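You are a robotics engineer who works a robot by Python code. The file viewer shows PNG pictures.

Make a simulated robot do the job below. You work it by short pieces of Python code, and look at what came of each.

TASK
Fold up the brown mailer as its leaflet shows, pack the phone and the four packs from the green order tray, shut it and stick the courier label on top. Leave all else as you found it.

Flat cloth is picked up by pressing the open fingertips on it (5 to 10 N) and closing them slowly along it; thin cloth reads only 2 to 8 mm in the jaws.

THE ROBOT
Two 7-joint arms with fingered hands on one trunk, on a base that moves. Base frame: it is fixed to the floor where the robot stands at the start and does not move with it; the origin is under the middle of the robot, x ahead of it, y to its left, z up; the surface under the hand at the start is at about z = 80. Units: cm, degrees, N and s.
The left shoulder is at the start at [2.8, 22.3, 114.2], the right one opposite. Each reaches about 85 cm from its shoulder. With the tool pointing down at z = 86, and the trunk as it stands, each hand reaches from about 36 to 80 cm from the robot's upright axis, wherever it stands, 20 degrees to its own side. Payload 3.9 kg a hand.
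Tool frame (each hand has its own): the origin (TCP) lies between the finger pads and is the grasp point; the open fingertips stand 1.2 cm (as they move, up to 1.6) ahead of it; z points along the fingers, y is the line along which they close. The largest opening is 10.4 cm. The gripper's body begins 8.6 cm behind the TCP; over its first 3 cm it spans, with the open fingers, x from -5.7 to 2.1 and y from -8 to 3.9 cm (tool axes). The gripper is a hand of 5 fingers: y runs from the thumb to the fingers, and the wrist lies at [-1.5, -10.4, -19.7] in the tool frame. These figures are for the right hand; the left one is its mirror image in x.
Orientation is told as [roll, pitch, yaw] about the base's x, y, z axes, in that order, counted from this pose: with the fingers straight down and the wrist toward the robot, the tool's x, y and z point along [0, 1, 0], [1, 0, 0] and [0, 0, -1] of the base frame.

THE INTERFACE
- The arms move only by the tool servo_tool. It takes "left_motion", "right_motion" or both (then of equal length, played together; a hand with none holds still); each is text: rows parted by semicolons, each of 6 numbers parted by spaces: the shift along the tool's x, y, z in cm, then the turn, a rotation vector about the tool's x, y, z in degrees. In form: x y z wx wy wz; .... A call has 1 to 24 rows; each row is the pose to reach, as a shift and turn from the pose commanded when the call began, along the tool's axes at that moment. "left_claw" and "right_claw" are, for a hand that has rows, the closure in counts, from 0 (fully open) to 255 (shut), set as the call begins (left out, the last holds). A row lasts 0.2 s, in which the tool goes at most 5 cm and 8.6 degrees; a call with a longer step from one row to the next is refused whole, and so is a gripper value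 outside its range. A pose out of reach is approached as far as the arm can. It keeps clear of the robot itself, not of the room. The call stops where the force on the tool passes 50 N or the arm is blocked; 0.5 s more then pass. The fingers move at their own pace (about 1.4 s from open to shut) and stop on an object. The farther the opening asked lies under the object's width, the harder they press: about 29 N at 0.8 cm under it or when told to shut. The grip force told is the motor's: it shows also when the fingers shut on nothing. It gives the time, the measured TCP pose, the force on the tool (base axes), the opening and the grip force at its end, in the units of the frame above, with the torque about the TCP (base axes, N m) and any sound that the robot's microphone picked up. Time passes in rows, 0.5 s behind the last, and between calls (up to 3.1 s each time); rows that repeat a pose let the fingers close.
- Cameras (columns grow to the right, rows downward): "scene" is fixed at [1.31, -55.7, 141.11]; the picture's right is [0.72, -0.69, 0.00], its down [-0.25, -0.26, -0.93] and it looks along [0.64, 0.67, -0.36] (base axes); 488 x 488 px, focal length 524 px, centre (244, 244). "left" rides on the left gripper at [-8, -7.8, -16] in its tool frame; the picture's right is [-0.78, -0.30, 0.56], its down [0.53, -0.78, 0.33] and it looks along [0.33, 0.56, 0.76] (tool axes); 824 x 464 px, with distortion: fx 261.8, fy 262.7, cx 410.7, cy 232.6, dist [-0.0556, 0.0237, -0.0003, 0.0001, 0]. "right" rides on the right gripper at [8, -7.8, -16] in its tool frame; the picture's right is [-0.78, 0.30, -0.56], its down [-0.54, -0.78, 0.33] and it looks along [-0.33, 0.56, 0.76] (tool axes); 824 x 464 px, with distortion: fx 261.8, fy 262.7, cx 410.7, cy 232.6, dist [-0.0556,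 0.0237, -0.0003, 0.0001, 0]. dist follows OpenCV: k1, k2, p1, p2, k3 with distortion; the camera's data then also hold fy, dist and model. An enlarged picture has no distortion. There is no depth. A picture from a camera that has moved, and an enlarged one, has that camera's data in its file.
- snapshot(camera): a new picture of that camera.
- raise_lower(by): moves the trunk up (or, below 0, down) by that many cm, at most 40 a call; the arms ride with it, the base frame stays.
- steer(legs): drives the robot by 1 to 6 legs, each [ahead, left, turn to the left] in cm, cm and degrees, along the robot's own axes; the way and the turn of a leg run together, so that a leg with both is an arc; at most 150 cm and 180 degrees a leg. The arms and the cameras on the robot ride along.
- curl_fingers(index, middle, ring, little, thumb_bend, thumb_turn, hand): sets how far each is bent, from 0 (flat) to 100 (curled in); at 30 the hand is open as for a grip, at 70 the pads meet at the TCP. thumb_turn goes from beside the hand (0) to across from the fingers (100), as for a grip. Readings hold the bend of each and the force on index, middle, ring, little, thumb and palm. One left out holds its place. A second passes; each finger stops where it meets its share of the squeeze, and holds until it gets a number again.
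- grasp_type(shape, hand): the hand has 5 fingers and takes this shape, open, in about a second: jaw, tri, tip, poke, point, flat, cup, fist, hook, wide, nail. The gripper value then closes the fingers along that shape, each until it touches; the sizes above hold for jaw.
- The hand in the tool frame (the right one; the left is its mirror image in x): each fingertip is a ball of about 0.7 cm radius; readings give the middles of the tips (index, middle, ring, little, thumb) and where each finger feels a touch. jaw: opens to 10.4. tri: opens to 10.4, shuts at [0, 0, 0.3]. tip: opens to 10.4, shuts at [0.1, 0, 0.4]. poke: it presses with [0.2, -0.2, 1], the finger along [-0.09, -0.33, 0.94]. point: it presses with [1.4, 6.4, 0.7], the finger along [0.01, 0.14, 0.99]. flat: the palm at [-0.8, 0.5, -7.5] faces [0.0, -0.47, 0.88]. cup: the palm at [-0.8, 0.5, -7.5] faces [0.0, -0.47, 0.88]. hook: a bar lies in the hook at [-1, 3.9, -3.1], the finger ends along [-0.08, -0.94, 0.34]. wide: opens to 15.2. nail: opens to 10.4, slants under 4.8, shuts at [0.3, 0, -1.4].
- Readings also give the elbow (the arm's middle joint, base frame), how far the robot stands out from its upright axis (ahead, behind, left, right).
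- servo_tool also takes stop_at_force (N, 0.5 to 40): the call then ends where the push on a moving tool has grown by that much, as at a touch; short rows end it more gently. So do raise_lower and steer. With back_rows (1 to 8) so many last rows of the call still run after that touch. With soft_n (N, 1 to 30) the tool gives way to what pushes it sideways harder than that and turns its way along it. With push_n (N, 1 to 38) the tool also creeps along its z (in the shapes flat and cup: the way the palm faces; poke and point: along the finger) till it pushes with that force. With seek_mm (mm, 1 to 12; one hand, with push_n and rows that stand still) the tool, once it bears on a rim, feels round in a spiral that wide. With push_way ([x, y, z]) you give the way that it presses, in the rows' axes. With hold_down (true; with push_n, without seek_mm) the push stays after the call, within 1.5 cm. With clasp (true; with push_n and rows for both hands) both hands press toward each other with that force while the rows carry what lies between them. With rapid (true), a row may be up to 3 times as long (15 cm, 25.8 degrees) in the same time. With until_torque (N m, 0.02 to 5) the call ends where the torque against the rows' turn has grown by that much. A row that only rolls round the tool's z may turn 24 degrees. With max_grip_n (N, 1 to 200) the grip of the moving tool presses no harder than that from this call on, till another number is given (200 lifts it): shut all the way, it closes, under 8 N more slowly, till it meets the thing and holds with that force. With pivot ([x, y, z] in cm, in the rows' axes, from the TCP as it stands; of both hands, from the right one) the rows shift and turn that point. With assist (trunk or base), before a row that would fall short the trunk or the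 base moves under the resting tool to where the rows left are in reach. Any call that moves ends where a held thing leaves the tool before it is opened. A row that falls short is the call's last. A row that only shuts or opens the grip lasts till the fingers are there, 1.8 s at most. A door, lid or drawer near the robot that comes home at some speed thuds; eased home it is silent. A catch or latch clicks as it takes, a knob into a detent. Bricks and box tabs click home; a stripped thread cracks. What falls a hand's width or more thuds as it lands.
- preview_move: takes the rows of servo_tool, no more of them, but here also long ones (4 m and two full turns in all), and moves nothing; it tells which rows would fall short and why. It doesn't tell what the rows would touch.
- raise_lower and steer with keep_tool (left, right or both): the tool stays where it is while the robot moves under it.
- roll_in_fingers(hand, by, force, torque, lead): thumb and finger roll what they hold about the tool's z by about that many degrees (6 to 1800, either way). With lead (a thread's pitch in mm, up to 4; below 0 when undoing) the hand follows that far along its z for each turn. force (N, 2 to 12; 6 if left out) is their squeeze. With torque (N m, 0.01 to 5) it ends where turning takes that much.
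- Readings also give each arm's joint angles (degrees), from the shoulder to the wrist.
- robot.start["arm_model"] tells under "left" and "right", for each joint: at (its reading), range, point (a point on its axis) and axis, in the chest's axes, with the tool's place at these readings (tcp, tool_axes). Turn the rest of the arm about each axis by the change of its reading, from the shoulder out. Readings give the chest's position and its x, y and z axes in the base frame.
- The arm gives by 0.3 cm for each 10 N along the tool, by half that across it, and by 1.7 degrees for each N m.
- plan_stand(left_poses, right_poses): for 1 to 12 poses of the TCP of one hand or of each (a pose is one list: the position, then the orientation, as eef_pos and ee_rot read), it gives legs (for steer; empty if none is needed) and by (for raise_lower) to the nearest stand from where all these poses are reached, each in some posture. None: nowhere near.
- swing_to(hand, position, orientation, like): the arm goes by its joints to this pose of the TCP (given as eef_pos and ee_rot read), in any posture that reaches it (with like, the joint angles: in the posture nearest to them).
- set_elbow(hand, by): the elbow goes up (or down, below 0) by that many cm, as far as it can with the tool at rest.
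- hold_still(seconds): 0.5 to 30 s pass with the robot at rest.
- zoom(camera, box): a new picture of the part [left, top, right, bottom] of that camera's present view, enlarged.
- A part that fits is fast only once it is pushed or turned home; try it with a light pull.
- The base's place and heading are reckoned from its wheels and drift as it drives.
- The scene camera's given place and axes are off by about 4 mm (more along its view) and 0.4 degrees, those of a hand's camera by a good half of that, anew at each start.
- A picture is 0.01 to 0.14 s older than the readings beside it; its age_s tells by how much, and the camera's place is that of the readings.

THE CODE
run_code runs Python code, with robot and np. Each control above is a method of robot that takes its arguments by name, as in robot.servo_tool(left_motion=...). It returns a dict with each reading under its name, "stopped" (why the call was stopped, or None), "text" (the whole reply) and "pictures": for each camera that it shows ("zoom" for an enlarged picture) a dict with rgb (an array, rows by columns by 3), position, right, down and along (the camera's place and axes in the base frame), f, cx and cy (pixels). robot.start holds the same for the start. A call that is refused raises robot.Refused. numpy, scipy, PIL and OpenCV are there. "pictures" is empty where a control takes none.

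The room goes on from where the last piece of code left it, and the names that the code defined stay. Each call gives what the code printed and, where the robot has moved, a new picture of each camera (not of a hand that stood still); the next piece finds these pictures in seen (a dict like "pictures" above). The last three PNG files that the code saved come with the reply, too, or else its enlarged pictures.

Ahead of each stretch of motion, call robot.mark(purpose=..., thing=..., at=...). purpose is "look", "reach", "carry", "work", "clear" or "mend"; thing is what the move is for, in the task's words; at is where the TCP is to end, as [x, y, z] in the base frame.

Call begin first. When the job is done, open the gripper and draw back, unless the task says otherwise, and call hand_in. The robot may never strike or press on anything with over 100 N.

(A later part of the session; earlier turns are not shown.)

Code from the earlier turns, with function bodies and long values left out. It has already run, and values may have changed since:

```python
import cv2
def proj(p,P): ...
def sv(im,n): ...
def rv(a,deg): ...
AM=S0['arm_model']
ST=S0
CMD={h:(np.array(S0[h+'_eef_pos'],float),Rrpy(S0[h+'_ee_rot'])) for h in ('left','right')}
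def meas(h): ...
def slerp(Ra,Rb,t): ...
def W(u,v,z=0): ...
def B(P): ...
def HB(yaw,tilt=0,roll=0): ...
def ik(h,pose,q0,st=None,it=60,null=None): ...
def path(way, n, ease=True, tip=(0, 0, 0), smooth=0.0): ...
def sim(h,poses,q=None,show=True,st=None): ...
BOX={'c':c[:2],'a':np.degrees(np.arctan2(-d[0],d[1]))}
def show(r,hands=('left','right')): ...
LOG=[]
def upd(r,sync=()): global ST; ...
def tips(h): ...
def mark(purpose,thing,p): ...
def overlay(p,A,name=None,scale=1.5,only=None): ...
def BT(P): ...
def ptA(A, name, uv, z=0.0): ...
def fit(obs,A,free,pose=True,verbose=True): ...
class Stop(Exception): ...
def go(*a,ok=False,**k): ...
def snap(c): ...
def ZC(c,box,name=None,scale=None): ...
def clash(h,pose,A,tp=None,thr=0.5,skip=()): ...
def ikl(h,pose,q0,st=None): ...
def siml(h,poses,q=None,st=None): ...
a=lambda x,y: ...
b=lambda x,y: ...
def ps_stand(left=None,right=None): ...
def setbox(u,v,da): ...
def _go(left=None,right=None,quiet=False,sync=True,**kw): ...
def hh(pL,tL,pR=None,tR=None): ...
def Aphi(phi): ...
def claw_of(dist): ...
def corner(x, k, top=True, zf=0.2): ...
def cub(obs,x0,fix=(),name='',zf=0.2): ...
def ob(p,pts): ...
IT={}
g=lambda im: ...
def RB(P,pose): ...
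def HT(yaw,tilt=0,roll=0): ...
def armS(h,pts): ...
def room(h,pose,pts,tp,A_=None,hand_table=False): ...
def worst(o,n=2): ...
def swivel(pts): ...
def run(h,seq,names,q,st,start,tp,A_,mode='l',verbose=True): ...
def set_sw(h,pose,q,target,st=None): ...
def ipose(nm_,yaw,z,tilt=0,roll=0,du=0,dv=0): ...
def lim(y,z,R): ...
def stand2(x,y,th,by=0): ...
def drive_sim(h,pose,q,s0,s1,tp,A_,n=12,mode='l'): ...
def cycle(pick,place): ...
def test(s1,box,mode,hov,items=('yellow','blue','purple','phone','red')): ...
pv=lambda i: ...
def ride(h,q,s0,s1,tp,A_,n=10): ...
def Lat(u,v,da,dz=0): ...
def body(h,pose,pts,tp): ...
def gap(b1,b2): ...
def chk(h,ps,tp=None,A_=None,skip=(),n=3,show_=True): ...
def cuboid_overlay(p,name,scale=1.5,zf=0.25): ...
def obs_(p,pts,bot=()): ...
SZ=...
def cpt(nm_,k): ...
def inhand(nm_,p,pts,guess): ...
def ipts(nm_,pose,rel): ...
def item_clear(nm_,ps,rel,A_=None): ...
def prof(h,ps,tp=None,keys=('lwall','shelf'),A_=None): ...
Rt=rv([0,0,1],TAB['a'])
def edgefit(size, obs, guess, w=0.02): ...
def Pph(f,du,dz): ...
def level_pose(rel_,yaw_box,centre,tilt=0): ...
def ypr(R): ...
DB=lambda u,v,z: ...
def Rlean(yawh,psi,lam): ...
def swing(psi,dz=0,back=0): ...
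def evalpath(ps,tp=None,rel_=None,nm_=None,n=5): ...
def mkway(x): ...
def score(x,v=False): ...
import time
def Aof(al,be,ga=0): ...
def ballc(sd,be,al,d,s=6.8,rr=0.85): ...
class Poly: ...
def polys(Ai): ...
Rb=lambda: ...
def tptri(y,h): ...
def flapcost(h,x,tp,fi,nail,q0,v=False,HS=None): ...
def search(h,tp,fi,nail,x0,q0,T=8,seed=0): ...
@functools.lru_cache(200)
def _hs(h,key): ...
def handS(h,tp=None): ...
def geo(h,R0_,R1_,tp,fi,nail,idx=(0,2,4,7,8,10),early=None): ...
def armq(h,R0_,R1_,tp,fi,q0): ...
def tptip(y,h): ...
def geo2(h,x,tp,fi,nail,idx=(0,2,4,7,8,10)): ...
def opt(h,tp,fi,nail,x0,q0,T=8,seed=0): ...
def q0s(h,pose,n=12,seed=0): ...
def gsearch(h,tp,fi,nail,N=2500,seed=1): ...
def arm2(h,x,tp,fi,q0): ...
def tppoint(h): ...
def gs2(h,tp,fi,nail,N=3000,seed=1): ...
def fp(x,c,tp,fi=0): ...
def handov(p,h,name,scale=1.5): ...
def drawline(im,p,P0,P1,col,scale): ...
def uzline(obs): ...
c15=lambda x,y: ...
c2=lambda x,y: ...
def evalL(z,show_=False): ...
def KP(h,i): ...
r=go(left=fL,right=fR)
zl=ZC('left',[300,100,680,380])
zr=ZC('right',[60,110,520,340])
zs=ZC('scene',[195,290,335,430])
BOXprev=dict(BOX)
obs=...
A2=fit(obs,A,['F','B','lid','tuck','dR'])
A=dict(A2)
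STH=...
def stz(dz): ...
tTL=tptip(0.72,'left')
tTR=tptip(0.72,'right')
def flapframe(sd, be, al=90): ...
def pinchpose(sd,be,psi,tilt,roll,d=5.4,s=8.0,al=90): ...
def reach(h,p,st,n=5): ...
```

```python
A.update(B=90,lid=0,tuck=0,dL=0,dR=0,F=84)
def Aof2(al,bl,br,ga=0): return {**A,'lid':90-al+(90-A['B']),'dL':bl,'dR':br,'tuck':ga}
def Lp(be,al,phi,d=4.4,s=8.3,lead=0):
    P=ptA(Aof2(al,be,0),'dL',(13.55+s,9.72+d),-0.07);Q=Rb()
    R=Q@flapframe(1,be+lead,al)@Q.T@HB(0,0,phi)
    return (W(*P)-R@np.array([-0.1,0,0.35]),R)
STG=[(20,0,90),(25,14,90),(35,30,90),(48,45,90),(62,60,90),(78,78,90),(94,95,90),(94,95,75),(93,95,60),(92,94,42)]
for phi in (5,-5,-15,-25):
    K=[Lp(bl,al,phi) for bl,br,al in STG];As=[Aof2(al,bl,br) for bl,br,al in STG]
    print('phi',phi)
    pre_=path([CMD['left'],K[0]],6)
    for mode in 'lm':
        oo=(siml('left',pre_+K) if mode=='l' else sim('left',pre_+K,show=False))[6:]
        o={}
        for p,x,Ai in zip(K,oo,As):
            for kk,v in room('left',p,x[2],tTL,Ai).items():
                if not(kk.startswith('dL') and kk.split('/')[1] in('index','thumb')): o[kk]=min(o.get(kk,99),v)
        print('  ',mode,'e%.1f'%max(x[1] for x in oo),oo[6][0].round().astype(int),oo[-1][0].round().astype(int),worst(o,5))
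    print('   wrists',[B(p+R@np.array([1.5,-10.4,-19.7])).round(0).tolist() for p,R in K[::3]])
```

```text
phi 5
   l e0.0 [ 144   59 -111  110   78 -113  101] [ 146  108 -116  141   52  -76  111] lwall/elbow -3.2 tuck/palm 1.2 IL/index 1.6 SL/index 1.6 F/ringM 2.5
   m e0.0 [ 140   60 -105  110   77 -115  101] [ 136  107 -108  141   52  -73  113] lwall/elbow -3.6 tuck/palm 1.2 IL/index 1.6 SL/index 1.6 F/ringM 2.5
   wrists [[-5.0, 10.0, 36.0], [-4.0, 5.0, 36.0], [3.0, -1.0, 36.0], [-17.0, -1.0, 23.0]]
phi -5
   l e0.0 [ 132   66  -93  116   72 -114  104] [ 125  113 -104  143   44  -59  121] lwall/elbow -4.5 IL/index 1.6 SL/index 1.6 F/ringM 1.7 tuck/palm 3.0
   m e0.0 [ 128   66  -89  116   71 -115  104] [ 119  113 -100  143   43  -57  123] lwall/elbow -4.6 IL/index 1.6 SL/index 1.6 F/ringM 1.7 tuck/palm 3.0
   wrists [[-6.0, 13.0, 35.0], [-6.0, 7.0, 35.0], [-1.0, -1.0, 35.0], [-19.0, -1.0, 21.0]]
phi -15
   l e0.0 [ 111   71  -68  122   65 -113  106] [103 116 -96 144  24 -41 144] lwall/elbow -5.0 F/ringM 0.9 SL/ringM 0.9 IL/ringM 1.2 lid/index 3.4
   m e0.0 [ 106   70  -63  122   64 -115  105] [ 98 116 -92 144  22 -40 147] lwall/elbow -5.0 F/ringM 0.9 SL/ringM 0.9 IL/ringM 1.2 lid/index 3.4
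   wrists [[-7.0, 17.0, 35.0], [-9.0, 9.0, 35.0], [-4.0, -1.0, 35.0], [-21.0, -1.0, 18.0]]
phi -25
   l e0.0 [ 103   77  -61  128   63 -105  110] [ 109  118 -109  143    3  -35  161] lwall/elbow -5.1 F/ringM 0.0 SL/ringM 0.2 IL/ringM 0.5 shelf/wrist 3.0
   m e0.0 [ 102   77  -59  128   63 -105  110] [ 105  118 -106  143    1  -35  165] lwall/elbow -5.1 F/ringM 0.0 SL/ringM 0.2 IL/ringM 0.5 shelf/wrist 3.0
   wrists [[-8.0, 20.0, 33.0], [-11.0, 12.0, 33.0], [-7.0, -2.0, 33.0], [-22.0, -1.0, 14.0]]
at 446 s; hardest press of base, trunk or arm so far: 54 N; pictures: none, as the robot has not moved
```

```python
for l in LOG:
    if l.get('left_shape')=='tri' and 'left_opening' in l and l['left_opening']<5.5: print(l['left_opening'],np.round(l['left_fingertips'],2).tolist())
tVL=tptri(0.62,'left');tVR=tptri(0.62,'right')
# stages: beta, alpha, distance of the index contact from the flap's edge, extra inboard
VS=[(0,90,0.15,0),(8,83,0.2,0.1),(18,83,0.28,0.25),(30,86,0.38,0.3),(45,89,0.5,0.35),(62,90,0.7,0.35),(79,90,0.9,0.35),(94,90,1.1,0.35),(94,78,1.1,0.35),(94,66,1.1,0.35),(93,55,1.1,0.35),(92,45,1.1,0.3)]
def vball(sd,be,al,de,ex,s=8.0):
    Ai=Aof2(al,be,be);nm='dL' if sd>0 else 'dR';uv=(13.55+s,sd*(15.85-de));P=ptA(Ai,nm,uv,0);n=ptA(Ai,nm,uv,1)-P
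    return P-n*0.92-[0,sd*ex,0],n
def setV():
    global PV,BV
    PV=[polys(Aof2(al,be,be)) for be,al,de,ex in VS];BV={sd:[vball(sd,*v) for v in VS] for sd in(1,-1)}
setV()
def ori(x,i): return [np.interp(i,[0,4,8,11],[x[k],x[3+k],x[6+k],x[9+k]]) for k in range(3)]
NC=np.array([[0.5,0.0,0.82],[-0.5,0.0,0.82],[0.5,0.65,0.35],[-0.5,0.65,0.35]])
def geoV(h,x,tp,idx=(0,2,4,7,9,11),v=False):
    sd=1 if h=='left' else -1;nm,P,r=handS(h,tp);nm=np.array(nm);fl='dL' if sd>0 else 'dR';mn={};nl=0;Q0=Rb().T;c_=0;ths=[]
    for i in idx:
        R=Q0@HB(*ori(x,i));c,n=BV[sd][i];c=c+[0,sd*VS[i][3],0];X=c+(P-tp[0])@R.T
        if i>=4: nl=max(nl,(NC@(R.T@n)).max())
        dT=R@(tp[4]-tp[0]);th=VS[i][0]+np.degrees(np.arctan2(sd*dT[1],-dT[0]));ths.append(round(th))
        if i==0: c_+=0.004*(th-40)**2
        if i==4: c_+=0.004*max(0,th-72)**2
        for k,Q in PV[i].items():
            ex=((nm=='index')*1.0+(nm=='thumb')*1.0+(nm=='indexM')*0.6+(nm=='thumbM')*0.4+(nm=='middle')*0.6) if k==fl else 0.3*((nm=='index')|(nm=='middle')|(nm=='thumb'))
            d=Q.d(X)-r+ex;j=d.argmin();kk=k+'/'+nm[j];mn[kk]=min(mn.get(kk,9),d[j])
    if v: print('   theta',ths,'nail %.2f'%nl,worst(mn,5))
    return c_+3*sum(max(0,1.0-d)**2 for d in mn.values())+20*max(0,nl-0.62)**2+1e-4*(np.diff(x.reshape(4,3),axis=0)**2).sum()
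def Vp(h,x,i,tp,off=(0,0,0)):
    R=HB(*ori(x,i));return (W(*(BV[1 if h=='left' else -1][i][0]+off))-R@tp[0],R)
def armV(h,x,tp,v=False,st=None):
    st=st or ST;sd=1 if h=='left' else -1;q=np.array(ST[h+'_joint angles'],float);rg=np.array(AM[h]['range']);o={};em=0;jm=99;qs=[]
    for i,off in ((0,(0.4,1.3*sd,0)),(4,(0,0,0)),(7,(0,0,0)),(11,(0,0,0))):
        p=Vp(h,x,i,tp,off);q,e,pts=ik(h,p,q,st,it=25);em=max(em,e);jm=min(jm,np.minimum(q-rg[:,0],rg[:,1]-q).min());qs.append(q.round().astype(int))
        for k,vv in room(h,p,pts,tp).items(): o[k]=min(o.get(k,99),vv)
        w=np.array(st['chest axes'])@(pts[5]-np.array(st['chest position']));o['chest']=min(o.get('chest',99),max(w[0]-23,abs(w[1])-24))
    if v: print('   arm',worst(o,4),'e%.1f'%em,qs[0],qs[2],qs[3])
    return sum(max(0,2.2-d)**2 for d in o.values())+5*em+0.01*max(0,6-jm)**2
def optV(h,x0,tp,T=12,seed=0):
    rng=np.random.default_rng(seed);x=np.array(x0,float);best=geoV(h,x,tp)+armV(h,x,tp);t_=time.time()
    while time.time()-t_<T:
        dx=rng.normal(size=12)*(rng.random(12)<.3) if rng.random()<.6 else np.tile(rng.normal(size=3)*(rng.random(3)<.6),4)
        y=x+dx*rng.choice([2,5,10]);c=geoV(h,y,tp)
        if c<best:
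            c+=armV(h,y,tp)
            if c<best: best,x=c,y
    print(h,x.round(0).reshape(4,3).tolist(),'cost %.2f'%best);geoV(h,x,tp,v=True);armV(h,x,tp,v=True);return x
yL=optV('left',[-5,-5,6,12,-10,-6,10,-15,-10,5,-15,-12],tVL,20)
yR=optV('right',[5,-30,0,-12,-30,2,-10,-35,6,-5,-35,8],tVR,20)
```

```text
5.09 [[-0.76, 3.21, 0.36], [0.89, 2.94, 0.36], [2.5, -0.57, -6.21], [3.61, -0.71, -6.78], [0.0, -3.36, 0.26]]
left [[-6.0, 4.0, 7.0], [11.0, -1.0, -0.0], [23.0, -11.0, -9.0], [11.0, -18.0, -12.0]] cost 0.15
   theta [39, 49, 68, 110, 112, 121] nail 0.66 dL/indexP 1.0 dL/thumb 1.0 dL/indexM 1.0 dL/index 1.1 lid/indexP 1.1
   arm lwall/elbow 2.2 shelf/palm 2.4 shelf/wrist 5.9 printer/index 11.3 e0.0 [100  71 -58  86  96 -78 -24] [103  78 -59 102  95 -91  17] [ 97  80 -62  97 104 -93   1]
right [[-2.0, -25.0, 11.0], [-14.0, -31.0, 4.0], [-19.0, -34.0, 6.0], [-19.0, -38.0, 4.0]] cost 0.12
   theta [40, 52, 73, 120, 119, 118] nail 0.65 dR/thumb 0.9 dR/indexP 1.0 lid/thumbB 1.0 dR/index 1.1 lid/indexP 1.2
   arm chest 2.5 bin/upper 11.0 btray/middle 11.9 btray/middleP 12.8 e0.0 [136   6 -89 101 -74  86 -50] [136 -12 -89  80 -65  89 -39] [131 -14 -92  86 -66  81 -32]
at 446 s; hardest press of base, trunk or arm so far: 54 N; pictures: none, as the robot has not moved
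```

```python
tPL=np.array(ST['left_fingertips'],float);tPR=np.array(ST['right_fingertips'],float)
mL=Vp('left',yL+np.tile([0,0,3],4),0,tVL,(0.6,1.8,0.4));mR=Vp('right',yR,0,tVR,(0.6,-2.0,0.4))
print(B(mL[0]),B(mR[0]),B(CMD['left'][0]),B(CMD['right'][0]),ypr(CMD['left'][1]),ypr(CMD['right'][1]))
def outway(h,m,sd,k):
    p,R=CMD[h];return [(p,R),(p+DB(0.25,sd*1.4,1.2),R),(p+(m[0]-p)*0.55+DB(-0.3,0,k),slerp(R,m[1],0.4)),m]
oL=path(outway('left',mL,1,1.2),10,smooth=0.1);oR=path(outway('right',mR,-1,1.4),10,smooth=0.1)
for h,ps_,tp in (('left',oL,tPL),('right',oR,tPR)):
    for i in (0,1,2,3,5,7,9): print(h,i,B(ps_[i][0]).round(1),clash(h,ps_[i],A,tp,thr=0.7))
    chk(h,ps_,tp,None,n=4)
    chk(h,ps_[-1:],tptri(5.95,h),A,n=4);chk(h,ps_[-1:],tptri(0.62,h),A,n=4)
print('now',clash('left',meas('left'),A,tPL),'|',clash('right',meas('right'),A,tPR))
```

```text
[ 7.40345761 18.36508132 16.1835949 ] [  7.53656984 -18.66816621  16.12189154] [ 1.40674874  7.84219492 14.37624092] [  2.26193553 -12.67572599  16.49574095] [ 19.7 -24.  -11.8] [-23.3 -47.6   8. ]
left 0 [ 1.7  9.1 15.4] lid/indexP 0.5 lid/indexM 0.4 lid/index 0.3 dL/indexP 0.1 dL/indexM 0.3 dL/index 0.3 dL/middleP 0.6
left 1 [ 2.3 10.2 15.8] dL/middleP 0.5 dL/middleM 0.6
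left 2 [ 3.1 11.5 16.1] dL/middleP 0.2 dL/middleM 0.2
left 3 [ 3.9 12.9 16.4] 
left 5 [ 5.4 15.2 16.4] 
left 7 [ 6.6 17.1 16.3] 
left 9 [ 7.4 18.4 16.2] 
  chk left l [104  71 -62  87  95 -76 -24] e0.0 sw 68 el [ 49  31 101] shelf/palm 2.0 shelf/wrist 3.0 lwall/elbow 5.9 printer/index 7.9
  chk left m [101  71 -58  87  94 -77 -24] e0.0 sw 66 el [ 49  31 100] shelf/palm 2.0 shelf/wrist 3.0 lwall/elbow 6.1 printer/index 7.9
  chk left l [101  71 -58  87  94 -77 -24] e0.0 sw 66 el [ 49  31 100] shelf/palm 2.0 dL/thumbM 4.1 tuck/palm 5.3 lwall/elbow 6.1
  chk left m [101  71 -58  87  94 -77 -24] e0.0 sw 66 el [ 49  31 100] shelf/palm 2.0 dL/thumbM 4.1 tuck/palm 5.3 lwall/elbow 6.1
  chk left l [101  71 -58  87  94 -77 -24] e0.0 sw 66 el [ 49  31 100] dL/index 1.4 shelf/palm 2.0 tuck/palm 5.3 lwall/elbow 6.1
  chk left m [101  71 -58  87  94 -77 -24] e0.0 sw 66 el [ 49  31 100] dL/index 1.4 shelf/palm 2.0 tuck/palm 5.3 lwall/elbow 6.1
right 0 [  2.4 -13.6  17.3] dR/index 0.2 dR/middleP 0.4 dR/middleM 0.4
right 1 [  2.8 -14.3  17.7] 
right 2 [  3.5 -14.9  17.7] 
right 3 [  4.3 -15.5  17.7] 
right 5 [  5.7 -16.8  17.2] 
right 7 [  6.8 -17.9  16.6] 
right 9 [  7.5 -18.7  16.1] 
  chk right l [136   7 -89 102 -74  87 -50] e0.0 sw -113 el [ 35 -46 118] btray/index 10.5 bin/upper 10.5 btray2/index 11.8 holder/index 12.7
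  chk right m [136   7 -89 102 -74  87 -50] e0.0 sw -113 el [ 35 -46 118] btray/index 10.5 bin/upper 10.5 btray2/index 11.8 holder/index 12.7
  chk right l [136   7 -89 102 -74  86 -50] e0.0 sw -113 el [ 35 -46 118] dR/thumbM 4.5 lid/thumbM 8.9 tuck/thumbM 9.3 btray/middle 9.9
  chk right m [136   7 -89 102 -74  86 -50] e0.0 sw -113 el [ 35 -46 118] dR/thumbM 4.5 lid/thumbM 8.9 tuck/thumbM 9.3 btray/middle 9.9
  chk right l [136   7 -89 102 -74  86 -50] e0.0 sw -113 el [ 35 -46 118] dR/index 1.5 lid/index 7.3 tuck/index 8.5 SR/index 10.1
  chk right m [136   7 -89 102 -74  86 -50] e0.0 sw -113 el [ 35 -46 118] dR/index 1.5 lid/index 7.3 tuck/index 8.5 SR/index 10.1
now lid/indexP -0.3 lid/indexM -0.1 lid/index -0.0 tuck/indexP 0.1 tuck/palm -0.1 dL/indexP -0.5 dL/indexM -0.1 dL/index 0.2 dL/middleP 0.4 | dR/index 0.3 dR/middleP -0.2 dR/middleM -0.1
at 446 s; hardest press of base, trunk or arm so far: 54 N; pictures: scene
```

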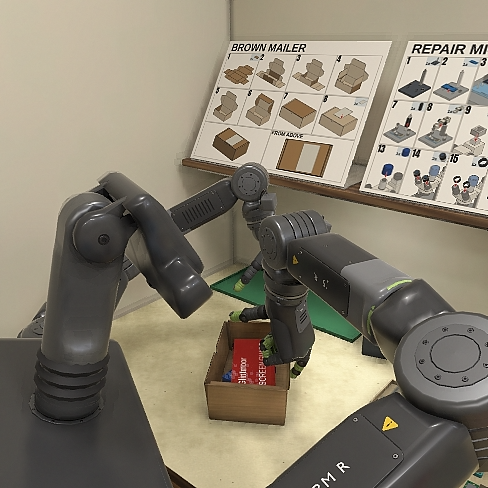

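```python
p,R=CMD['left']
oL=path([(p,R),(p+DB(0.25,1.1,1.7),R),(p+(mL[0]-p)*0.5+DB(-0.4,-0.3,2.7),slerp(R,mL[1],0.45)),mL],10,smooth=0.1)
for i in range(10): print(i,clash('left',oL[i],A,tPL,thr=1.0))
ok,c=chk('left',oL,tPL,None,n=3);assert ok and c>1.5
mark('mend','dust flaps of the mailer lid',oL[-1][0])
r=go(left=oL,right=oR)
r=robot.grasp_type(shape='tri',hand='left');upd(r)
r=robot.grasp_type(shape='tri',hand='right');upd(r);show(r)
overlay(snap('left'),A,'a.png',1.5);overlay(snap('right'),A,'b.png',1.5);overlay(ZC('scene',[180,250,380,450]),A,'c.png',2)
```

```text
0 lid/indexP 0.3 lid/indexM 0.3 lid/index 0.3 tuck/indexP 0.7 tuck/palm 0.4 dL/indexP 0.1 dL/indexM 0.3 dL/index 0.4 dL/middleP 0.6
1 lid/indexP 1.0 lid/indexM 0.9 lid/index 0.8 tuck/palm 0.9 dL/indexP 0.7 dL/indexM 0.7 dL/index 0.8 dL/middleP 0.8 dL/middleM 0.8
2 dL/middleP 0.8 dL/middleM 0.8
3 
4 
5 
6 
7 
8 
9 
  chk left l [105  71 -63  87  95 -76 -24] e0.0 sw 69 el [ 48  31 101] shelf/palm 2.0 shelf/wrist 4.2 lwall/elbow 5.8
  chk left m [101  71 -58  87  94 -77 -24] e0.0 sw 66 el [ 49  31 100] shelf/palm 2.0 shelf/wrist 4.2 lwall/elbow 6.1
  [left resynced; off by [-11.11  -1.39  -0.66]]
  [right resynced; off by [1.05 7.19 0.79]]
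t 446.9 stopped=stopped in row 3 (left hand): the held thing left the tool; the commanded pose is now the measured one
 L box[ 1.64  8.76 15.52] rot[-13.2, 23.0, -37.5] F[0.3, -0.2, 0.4] T[-0.01, -0.01, 0.01] open 10.97 grip 0.1 ff[0.0, 0.1, 0.0, 0.0, 0.0, 0.0]
    q[ 106   67  -62   90  100 -105   17] elbow[49.92, 29.05, 101.97]
 R box[  2.53 -13.4   16.91] rot[11.2, 46.3, -67.3] F[0.5, 0.3, 0.6] T[-0.05, -0.02, 0.0] open 11.04 grip 0.7 ff[0.7, 0.4, 0.1, 0.0, 0.0, 0.1]
    q[131   1 -86  92 -64  80 -34] elbow[37.33, -44.45, 115.51]
 extra {'right_touch': [[1.2, 5.89, 0.4], [-0.74, 3.16, -3.49], None, None, None], "left joints allow a turn about the tool's z of": [70.0, -110.0], "right joints allow a turn about the tool's z of": [360.0, -110.0], 'hardest press of base, trunk or arm so far': '54 N', 'stops so far': 1, 'stopped in row 3 (left hand)': 'the held thing left the tool; the commanded pose is now the measured one'}
STOPPED: stopped in row 3 (left hand): the held thing left the tool; the commanded pose is now the measured one
t 446.9 stopped=stopped in row 3 (left hand): the held thing left the tool; the commanded pose is now the measured one
 L box[ 1.64  8.76 15.52] rot[-13.2, 23.0, -37.5] F[0.3, -0.2, 0.4] T[-0.01, -0.01, 0.01] open 10.97 grip 0.1 ff[0.0, 0.1, 0.0, 0.0, 0.0, 0.0]
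    q[ 106   67  -62   90  100 -105   17] elbow[49.92, 29.05, 101.97]
 R box[  2.53 -13.4   16.91] rot[11.2, 46.3, -67.3] F[0.5, 0.3, 0.6] T[-0.05, -0.02, 0.0] open 11.04 grip 0.7 ff[0.7, 0.4, 0.1, 0.0, 0.0, 0.1]
    q[131   1 -86  92 -64  80 -34] elbow[37.33, -44.45, 115.51]
 extra {'right_touch': [[1.2, 5.89, 0.4], [-0.74, 3.16, -3.49], None, None, None], "left joints allow a turn about the tool's z of": [70.0, -110.0], "right joints allow a turn about the tool's z of": [360.0, -110.0], 'hardest press of base, trunk or arm so far': '54 N', 'stops so far': 1, 'stopped in row 3 (left hand)': 'the held thing left the tool; the commanded pose is now the measured one'}
Traceback (most recent call last):
  File "code328", line 6, in <module>
    r=go(left=oL,right=oR)
  File "code38", line 7, in go
    print('STOPPED:',r['stopped']); show(r); raise Stop(r['stopped'])
                                             ^^^^^^^^^^^^^^^^^^^^^^^^
Stop: stopped in row 3 (left hand): the held thing left the tool; the commanded pose is now the measured one
at 447 s; hardest press of base, trunk or arm so far: 54 N; pictures: scene, right, left
```

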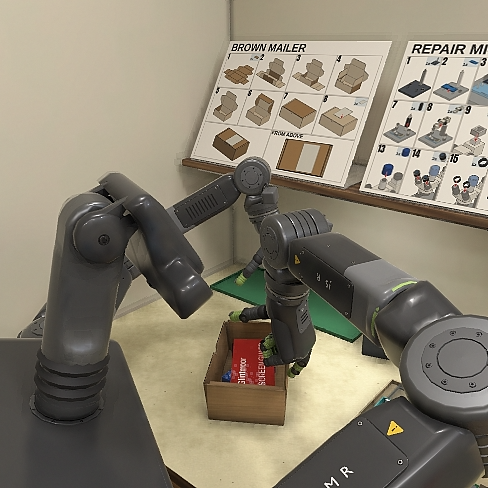

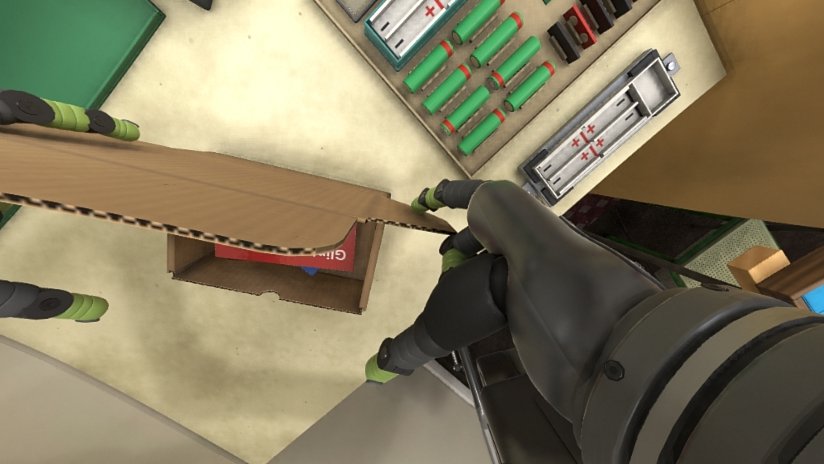

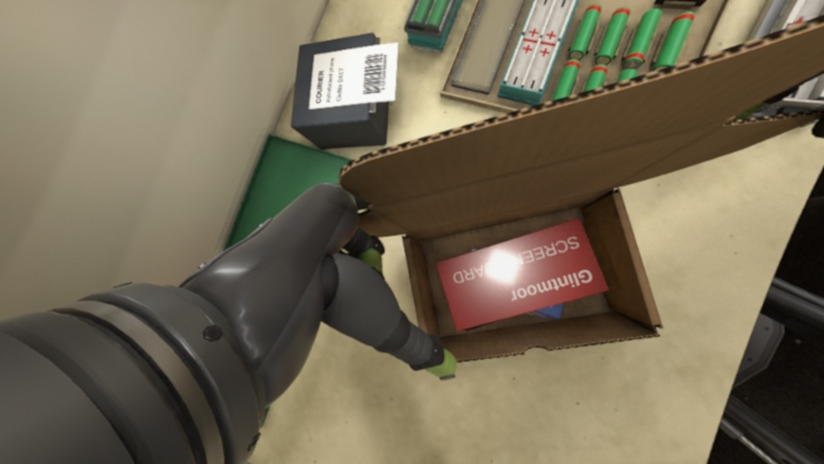

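```python
remL=[CMD['left']]+oL[2:];remR=[CMD['right']]+oR[1:]
for k in range(2):
    pL_=path(remL,9);pR_=path(remR,9)
    r=go(left=pL_,right=pR_,ok=True)
    if not r['stopped']: break
    iL=int(np.argmin([np.linalg.norm(p-CMD['left'][0]) for p,R in pL_]));iR=int(np.argmin([np.linalg.norm(p-CMD['right'][0]) for p,R in pR_]))
    if 'held thing' not in r['stopped']: raise Stop(r['stopped'])
    remL=[CMD['left']]+pL_[iL+1:];remR=[CMD['right']]+pR_[iR+1:]
assert not r['stopped']
r=robot.grasp_type(shape='tri',hand='left');upd(r)
r=robot.grasp_type(shape='tri',hand='right');upd(r);show(r)
overlay(snap('left'),A,'a.png',1.5);overlay(snap('right'),A,'b.png',1.5);overlay(ZC('scene',[180,250,380,450]),A,'c.png',2)
```

```text
[left off [ 0.11 -0.1  -0.11] 0.5 deg]
  [right off [-0.05 -0.02 -0.05] 0.3 deg]
t 449.3 stopped=None
 L box[ 7.55 18.38 16.07] rot[10.2, -4.0, -57.8] F[-1.2, 0.7, 0.0] T[0.0, 0.02, -0.02] open 10.97 grip 0.0 ff[0.0, 0.0, 0.0, 0.1, 0.0, 0.0]
    q[ 99  70 -56  87  93 -78 -24] elbow[48.81, 30.51, 100.39]
 R box[  7.53 -18.72  16.07] rot[12.6, 24.5, -48.2] F[1.1, -0.5, -0.1] T[0.02, 0.04, 0.0] open 10.95 grip 0.0 ff[0.0, 0.0, 0.1, 0.0, 0.0, 0.0]
    q[136   7 -88 103 -74  87 -50] elbow[35.1, -46.55, 117.52]
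 extra {"left joints allow a turn about the tool's z of": [70.0, -200.0], "right joints allow a turn about the tool's z of": [280.0, -110.0], 'hardest press of base, trunk or arm so far': '54 N', 'stops so far': 1}
t 451.2 stopped=None
 L box[ 7.53 18.37 16.06] rot[10.3, -4.1, -57.9] F[-0.6, -0.7, 0.2] T[0.03, -0.02, -0.02] open 9.63 grip 0.1 ff[0.0, 0.0, 0.0, 0.0, 0.0, 0.0]
    q[100  70 -56  87  93 -78 -24] elbow[48.81, 30.51, 100.39]
 R box[  7.49 -18.7   16.08] rot[12.6, 24.5, -48.2] F[0.4, 0.3, -0.4] T[0.0, 0.01, -0.01] open 10.15 grip 0.0 ff[0.0, 0.1, 0.0, 0.0, 0.1, 0.1]
    q[136   7 -88 103 -74  87 -50] elbow[35.1, -46.55, 117.52]
 extra {'hardest press of base, trunk or arm so far': '54 N', 'stops so far': 1}
at 453 s; hardest press of base, trunk or arm so far: 54 N; pictures: scene, right, left, a.png, b.png, c.png
```

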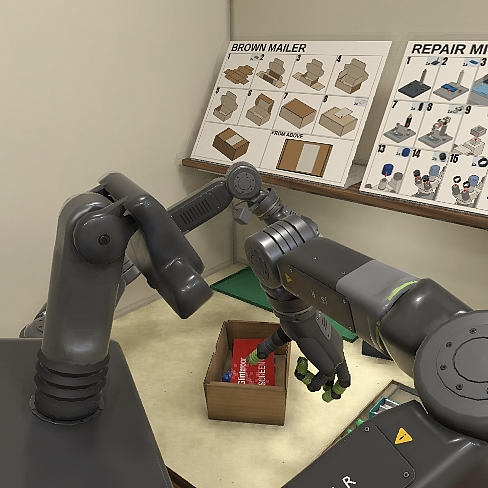

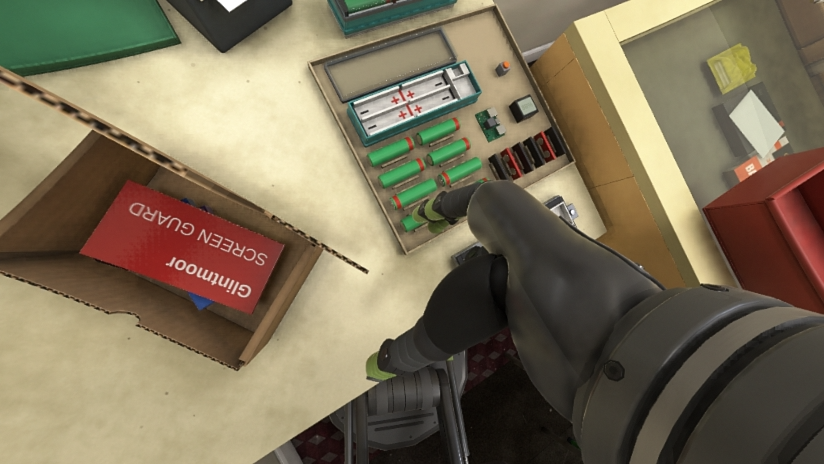

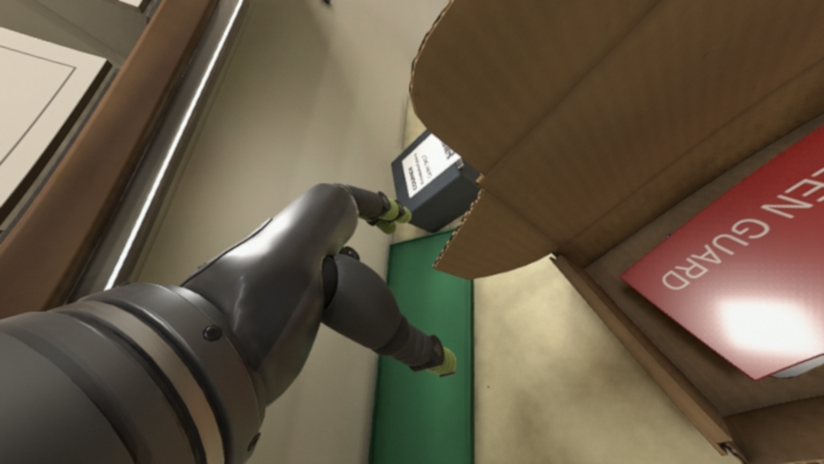

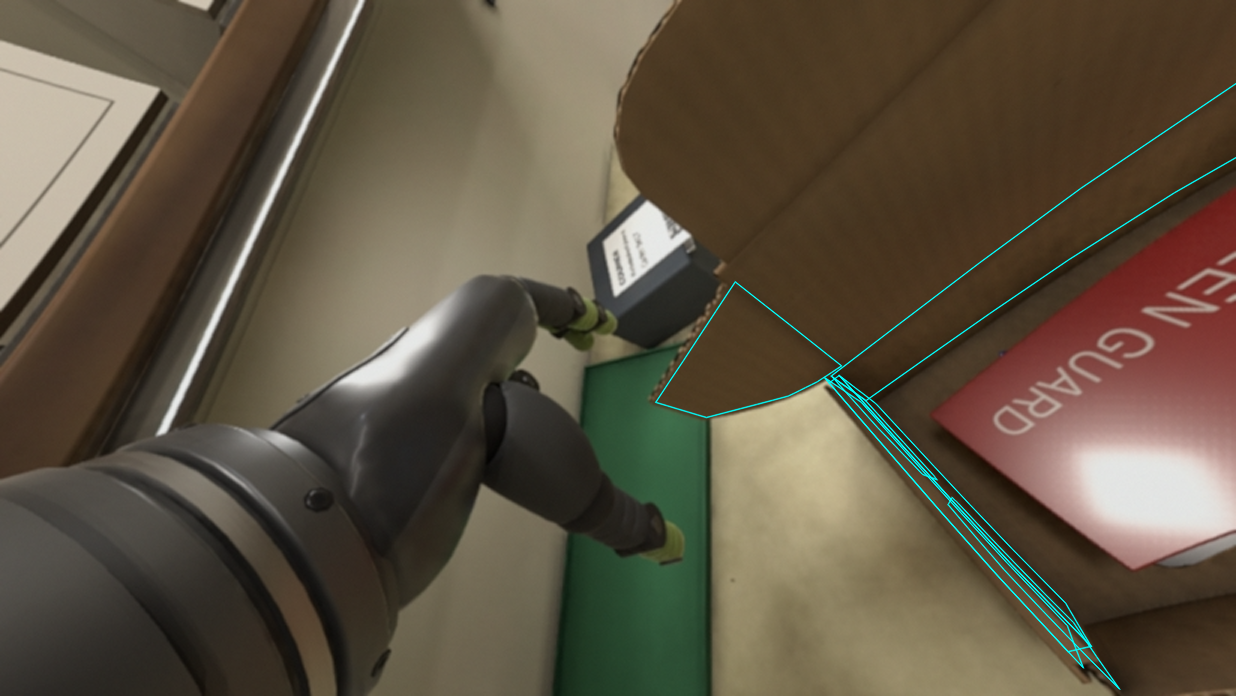

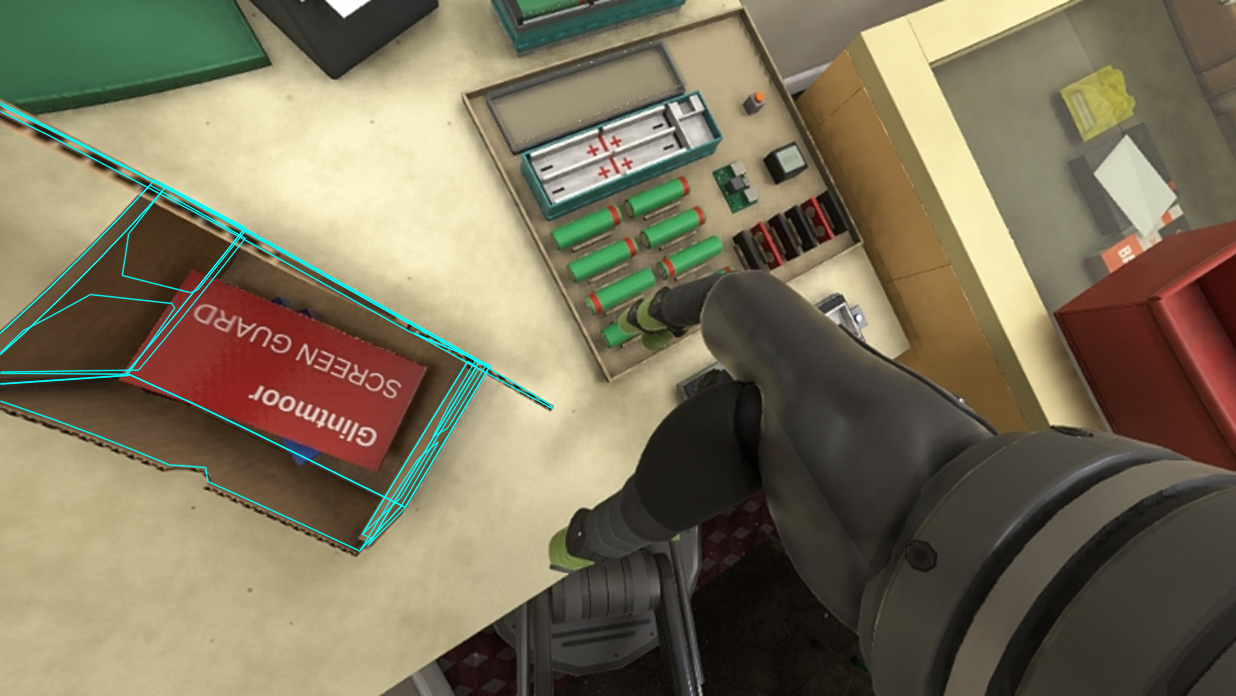

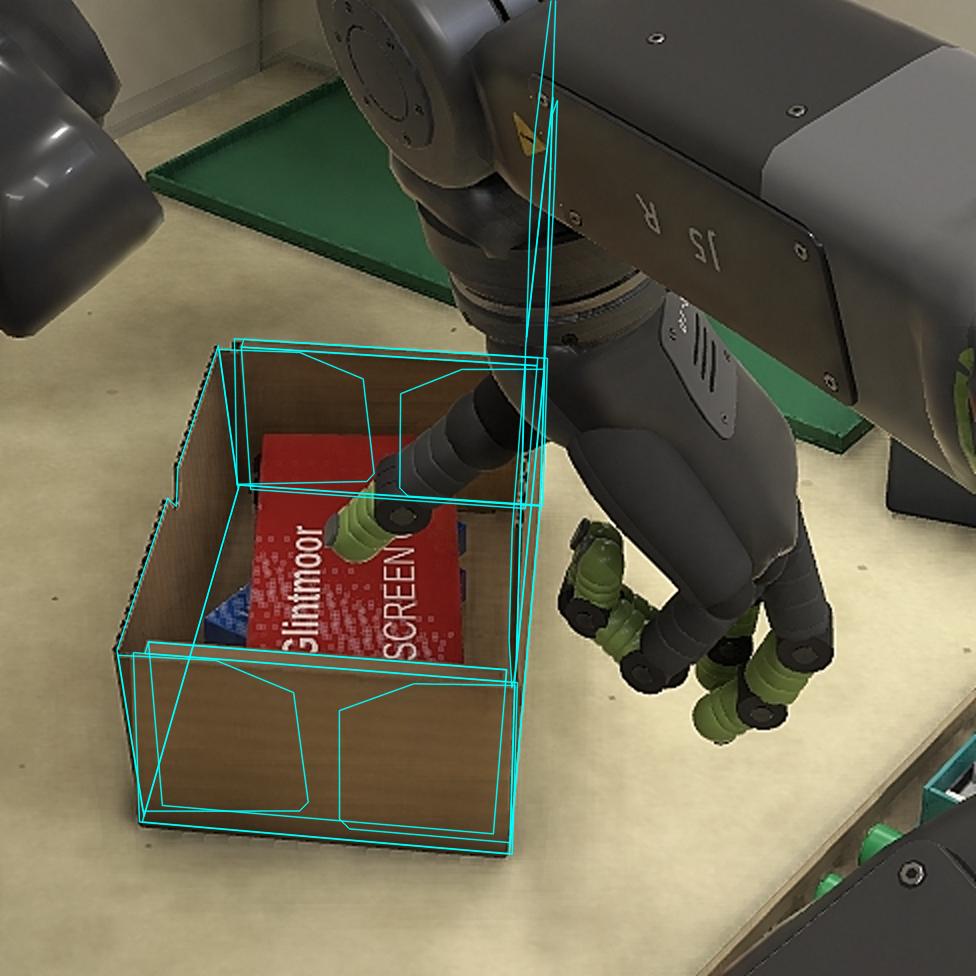

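```python
rL=Vp('left',yL+np.tile([0,0,1],4),0,tVL,(0.4,1.1,0.1));rR=Vp('right',yR,0,tVR,(0.3,-1.2,0.1))
pL_=[CMD['left']]*2+path([CMD['left'],rL],5);pR_=[CMD['right']]*2+path([CMD['right'],rR],5)
mark('reach','dust flaps of the mailer lid',rL[0])
r=go(left=pL_,right=pR_,left_claw=255,right_claw=255,max_grip_n=200)
print(ST['left_fingertips'],ST['right_fingertips']);print(B(tips('left')).round(2),B(tips('right')).round(2))
zl=ZC('left',[360,160,580,300]);zr=ZC('right',[240,190,440,310]);zs=ZC('scene',[250,320,340,410])
overlay(zl,A,'a.png',1.5);overlay(zr,A,'b.png',1.5);overlay(zs,A,'c.png',2)
```

```text
[left off [-0.1  -0.1   0.03] 0.5 deg]
  [right off [0.09 0.08 0.05] 0.3 deg]
t 458.8 stopped=None
 L box[ 7.22 17.54 15.89] rot[8.1, -4.5, -57.6] F[-0.8, -0.7, 0.1] T[0.03, 0.01, 0.02] open 0.00 grip 28.5 ff[0.1, 0.0, 0.1, 0.0, 0.0, 0.0]
    q[ 99  71 -56  87  95 -78 -23] elbow[48.28, 30.72, 100.1]
 R box[  7.23 -17.75  15.87] rot[12.6, 24.5, -48.3] F[-0.6, 0.4, -0.4] T[0.01, -0.03, -0.03] open 0.00 grip 29.1 ff[0.1, 0.0, 0.0, 0.0, 0.1, 0.1]
    q[135   5 -88 101 -75  87 -50] elbow[35.34, -45.96, 117.42]
 extra {"left joints allow a turn about the tool's z of": [70.0, -190.0], "right joints allow a turn about the tool's z of": [280.0, -110.0], 'hardest press of base, trunk or arm so far': '54 N', 'stops so far': 1}
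[[-0.84, 0.22, 0.37], [0.86, 0.01, 0.22], [2.53, -0.53, -6.38], [3.65, -0.73, -6.93], [-0.03, -0.07, 0.07]] [[0.84, 0.07, 0.38], [-0.94, 0.05, 0.28], [-2.53, -0.61, -6.41], [-3.63, -0.6, -6.94], [-0.02, -0.07, 0.09]]
[[ 7.4  16.74 15.42]
 [ 7.32 18.41 15.79]
 [ 6.33 19.24 22.5 ]
 [ 6.18 20.29 23.19]
 [ 7.15 17.52 15.81]] [[  7.16 -16.85  15.67]
 [  7.13 -18.61  15.41]
 [  9.28 -21.5   21.31]
 [  9.48 -22.68  21.56]
 [  7.13 -17.76  15.82]]
at 459 s; hardest press of base, trunk or arm so far: 54 N; pictures: scene, right, left, a.png, b.png, c.png
```

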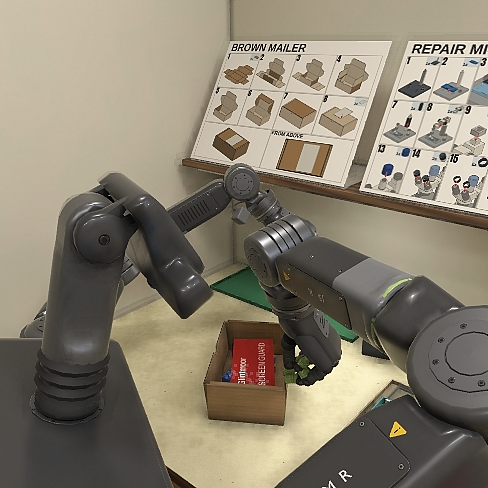

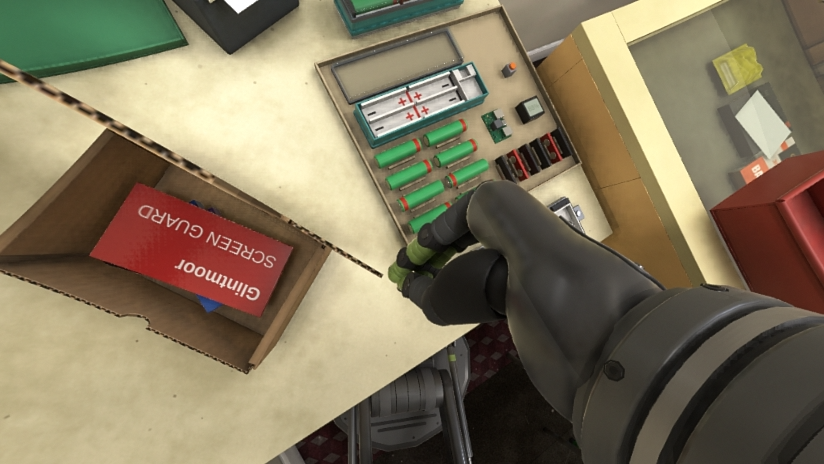

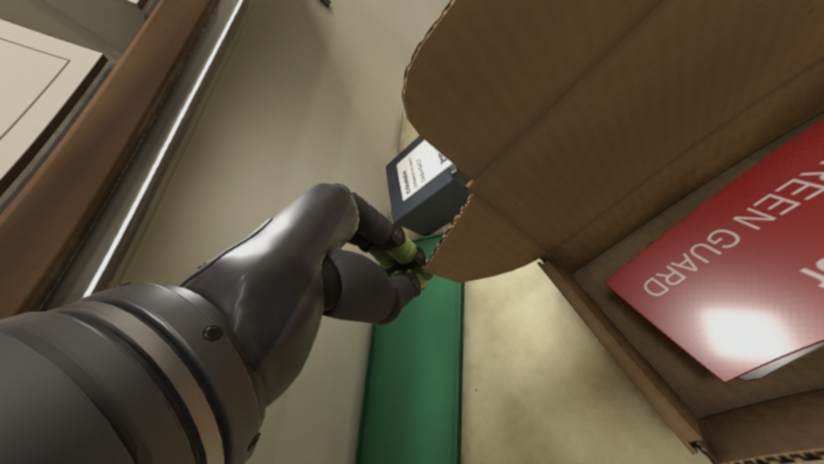

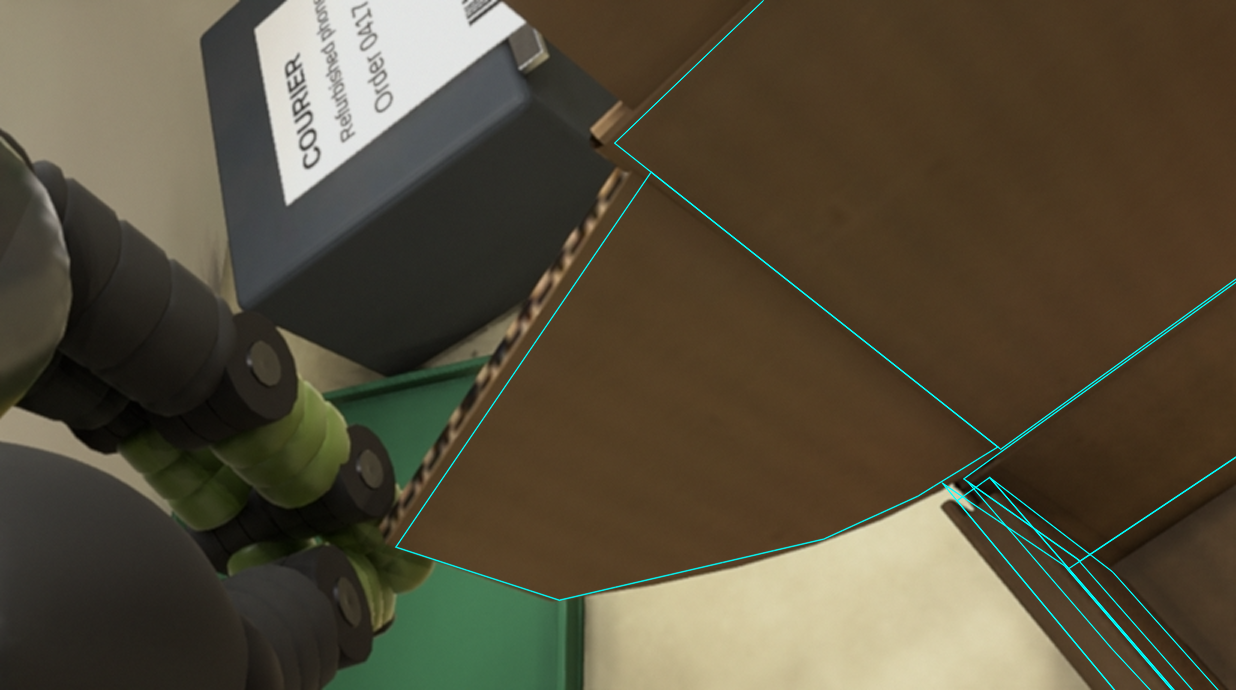

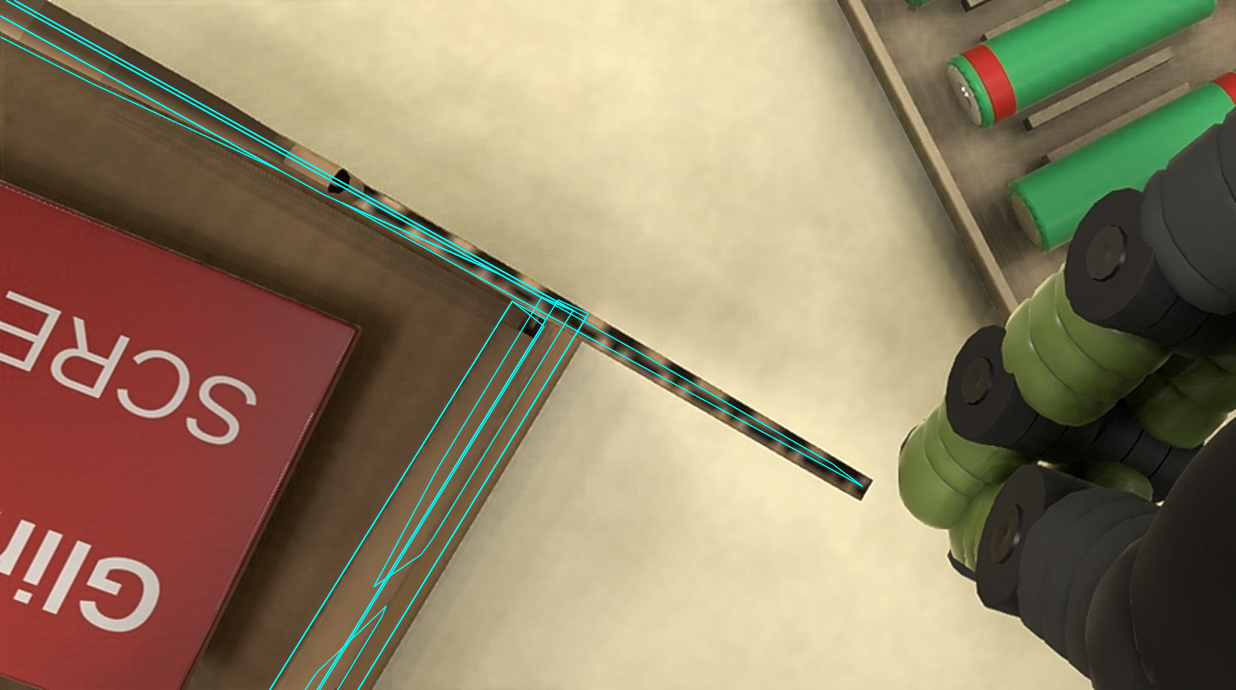

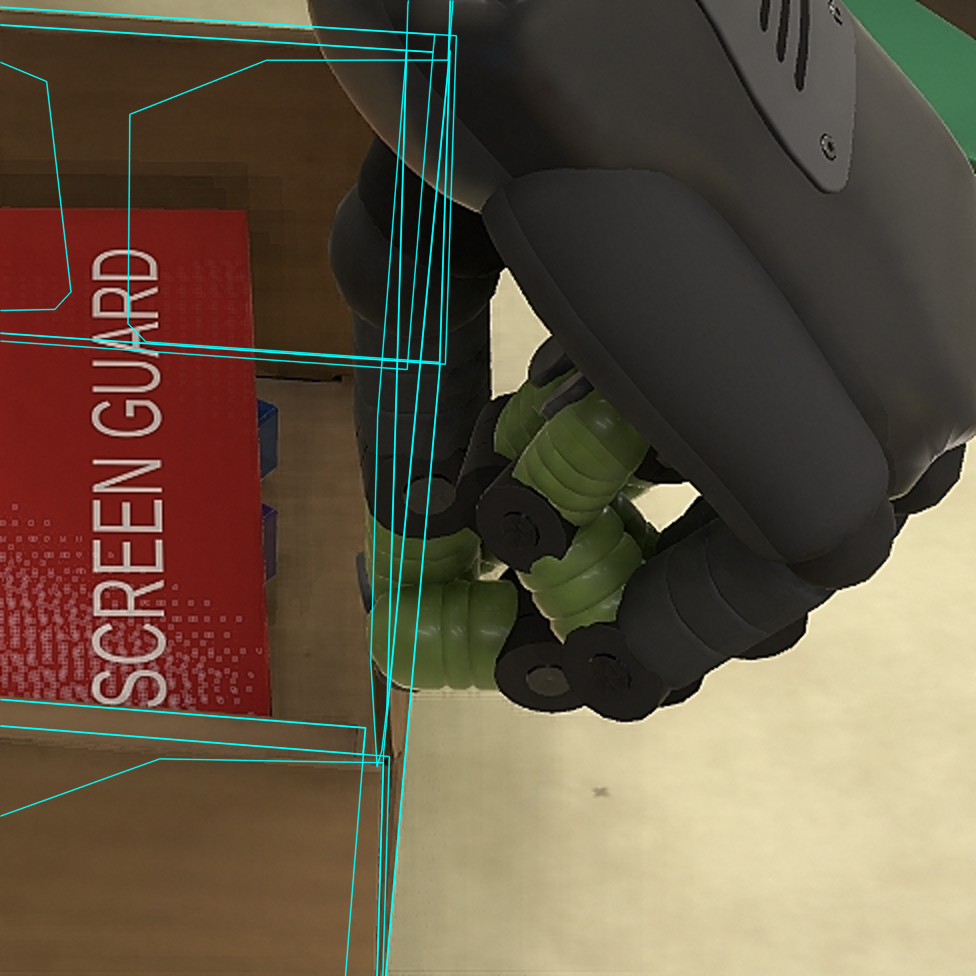

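```python
def ballov(p,h,name,Ai=None,scale=1.5,idx=(0,1,4)):
    im=overlay(p,Ai,None,scale,only=['dL','dR','lid','tuck']) if Ai else cv2.resize(np.ascontiguousarray(p['rgb']),None,fx=scale,fy=scale,interpolation=cv2.INTER_CUBIC)
    for hh_ in ([h] if isinstance(h,str) else h):
      for i in idx:
        x=tips(hh_)[i];d=x-np.array(p['position']);d/=np.linalg.norm(d);e1=np.cross(d,[0,0,1.]);e1/=np.linalg.norm(e1);e2=np.cross(d,e1);t=np.linspace(0,2*np.pi,30)[:,None]
        uv=proj(p,x+(0.78 if i==4 else 0.72)*(e1*np.cos(t)+e2*np.sin(t)))
        if np.abs(uv).max()<4000: cv2.polylines(im,[np.round(((uv+.5)*scale-.5)*8).astype(np.int32)],True,(255,0,0) if i==4 else (255,255,0),1,cv2.LINE_AA,3)
    sv(im,name)
zl=ZC('left',[395,240,485,295]);zr=ZC('right',[345,240,435,300])
ballov(zl,'left','a.png',A);ballov(zr,'right','b.png',A)
print(B(np.array(zl['position'])),B(np.array(zr['position'])))
```

```text
[-2.78095975  8.18622647 29.85750321] [  6.76767182 -13.50090938  34.36812076]
at 459 s; hardest press of base, trunk or arm so far: 54 N; pictures: a.png, b.png
```

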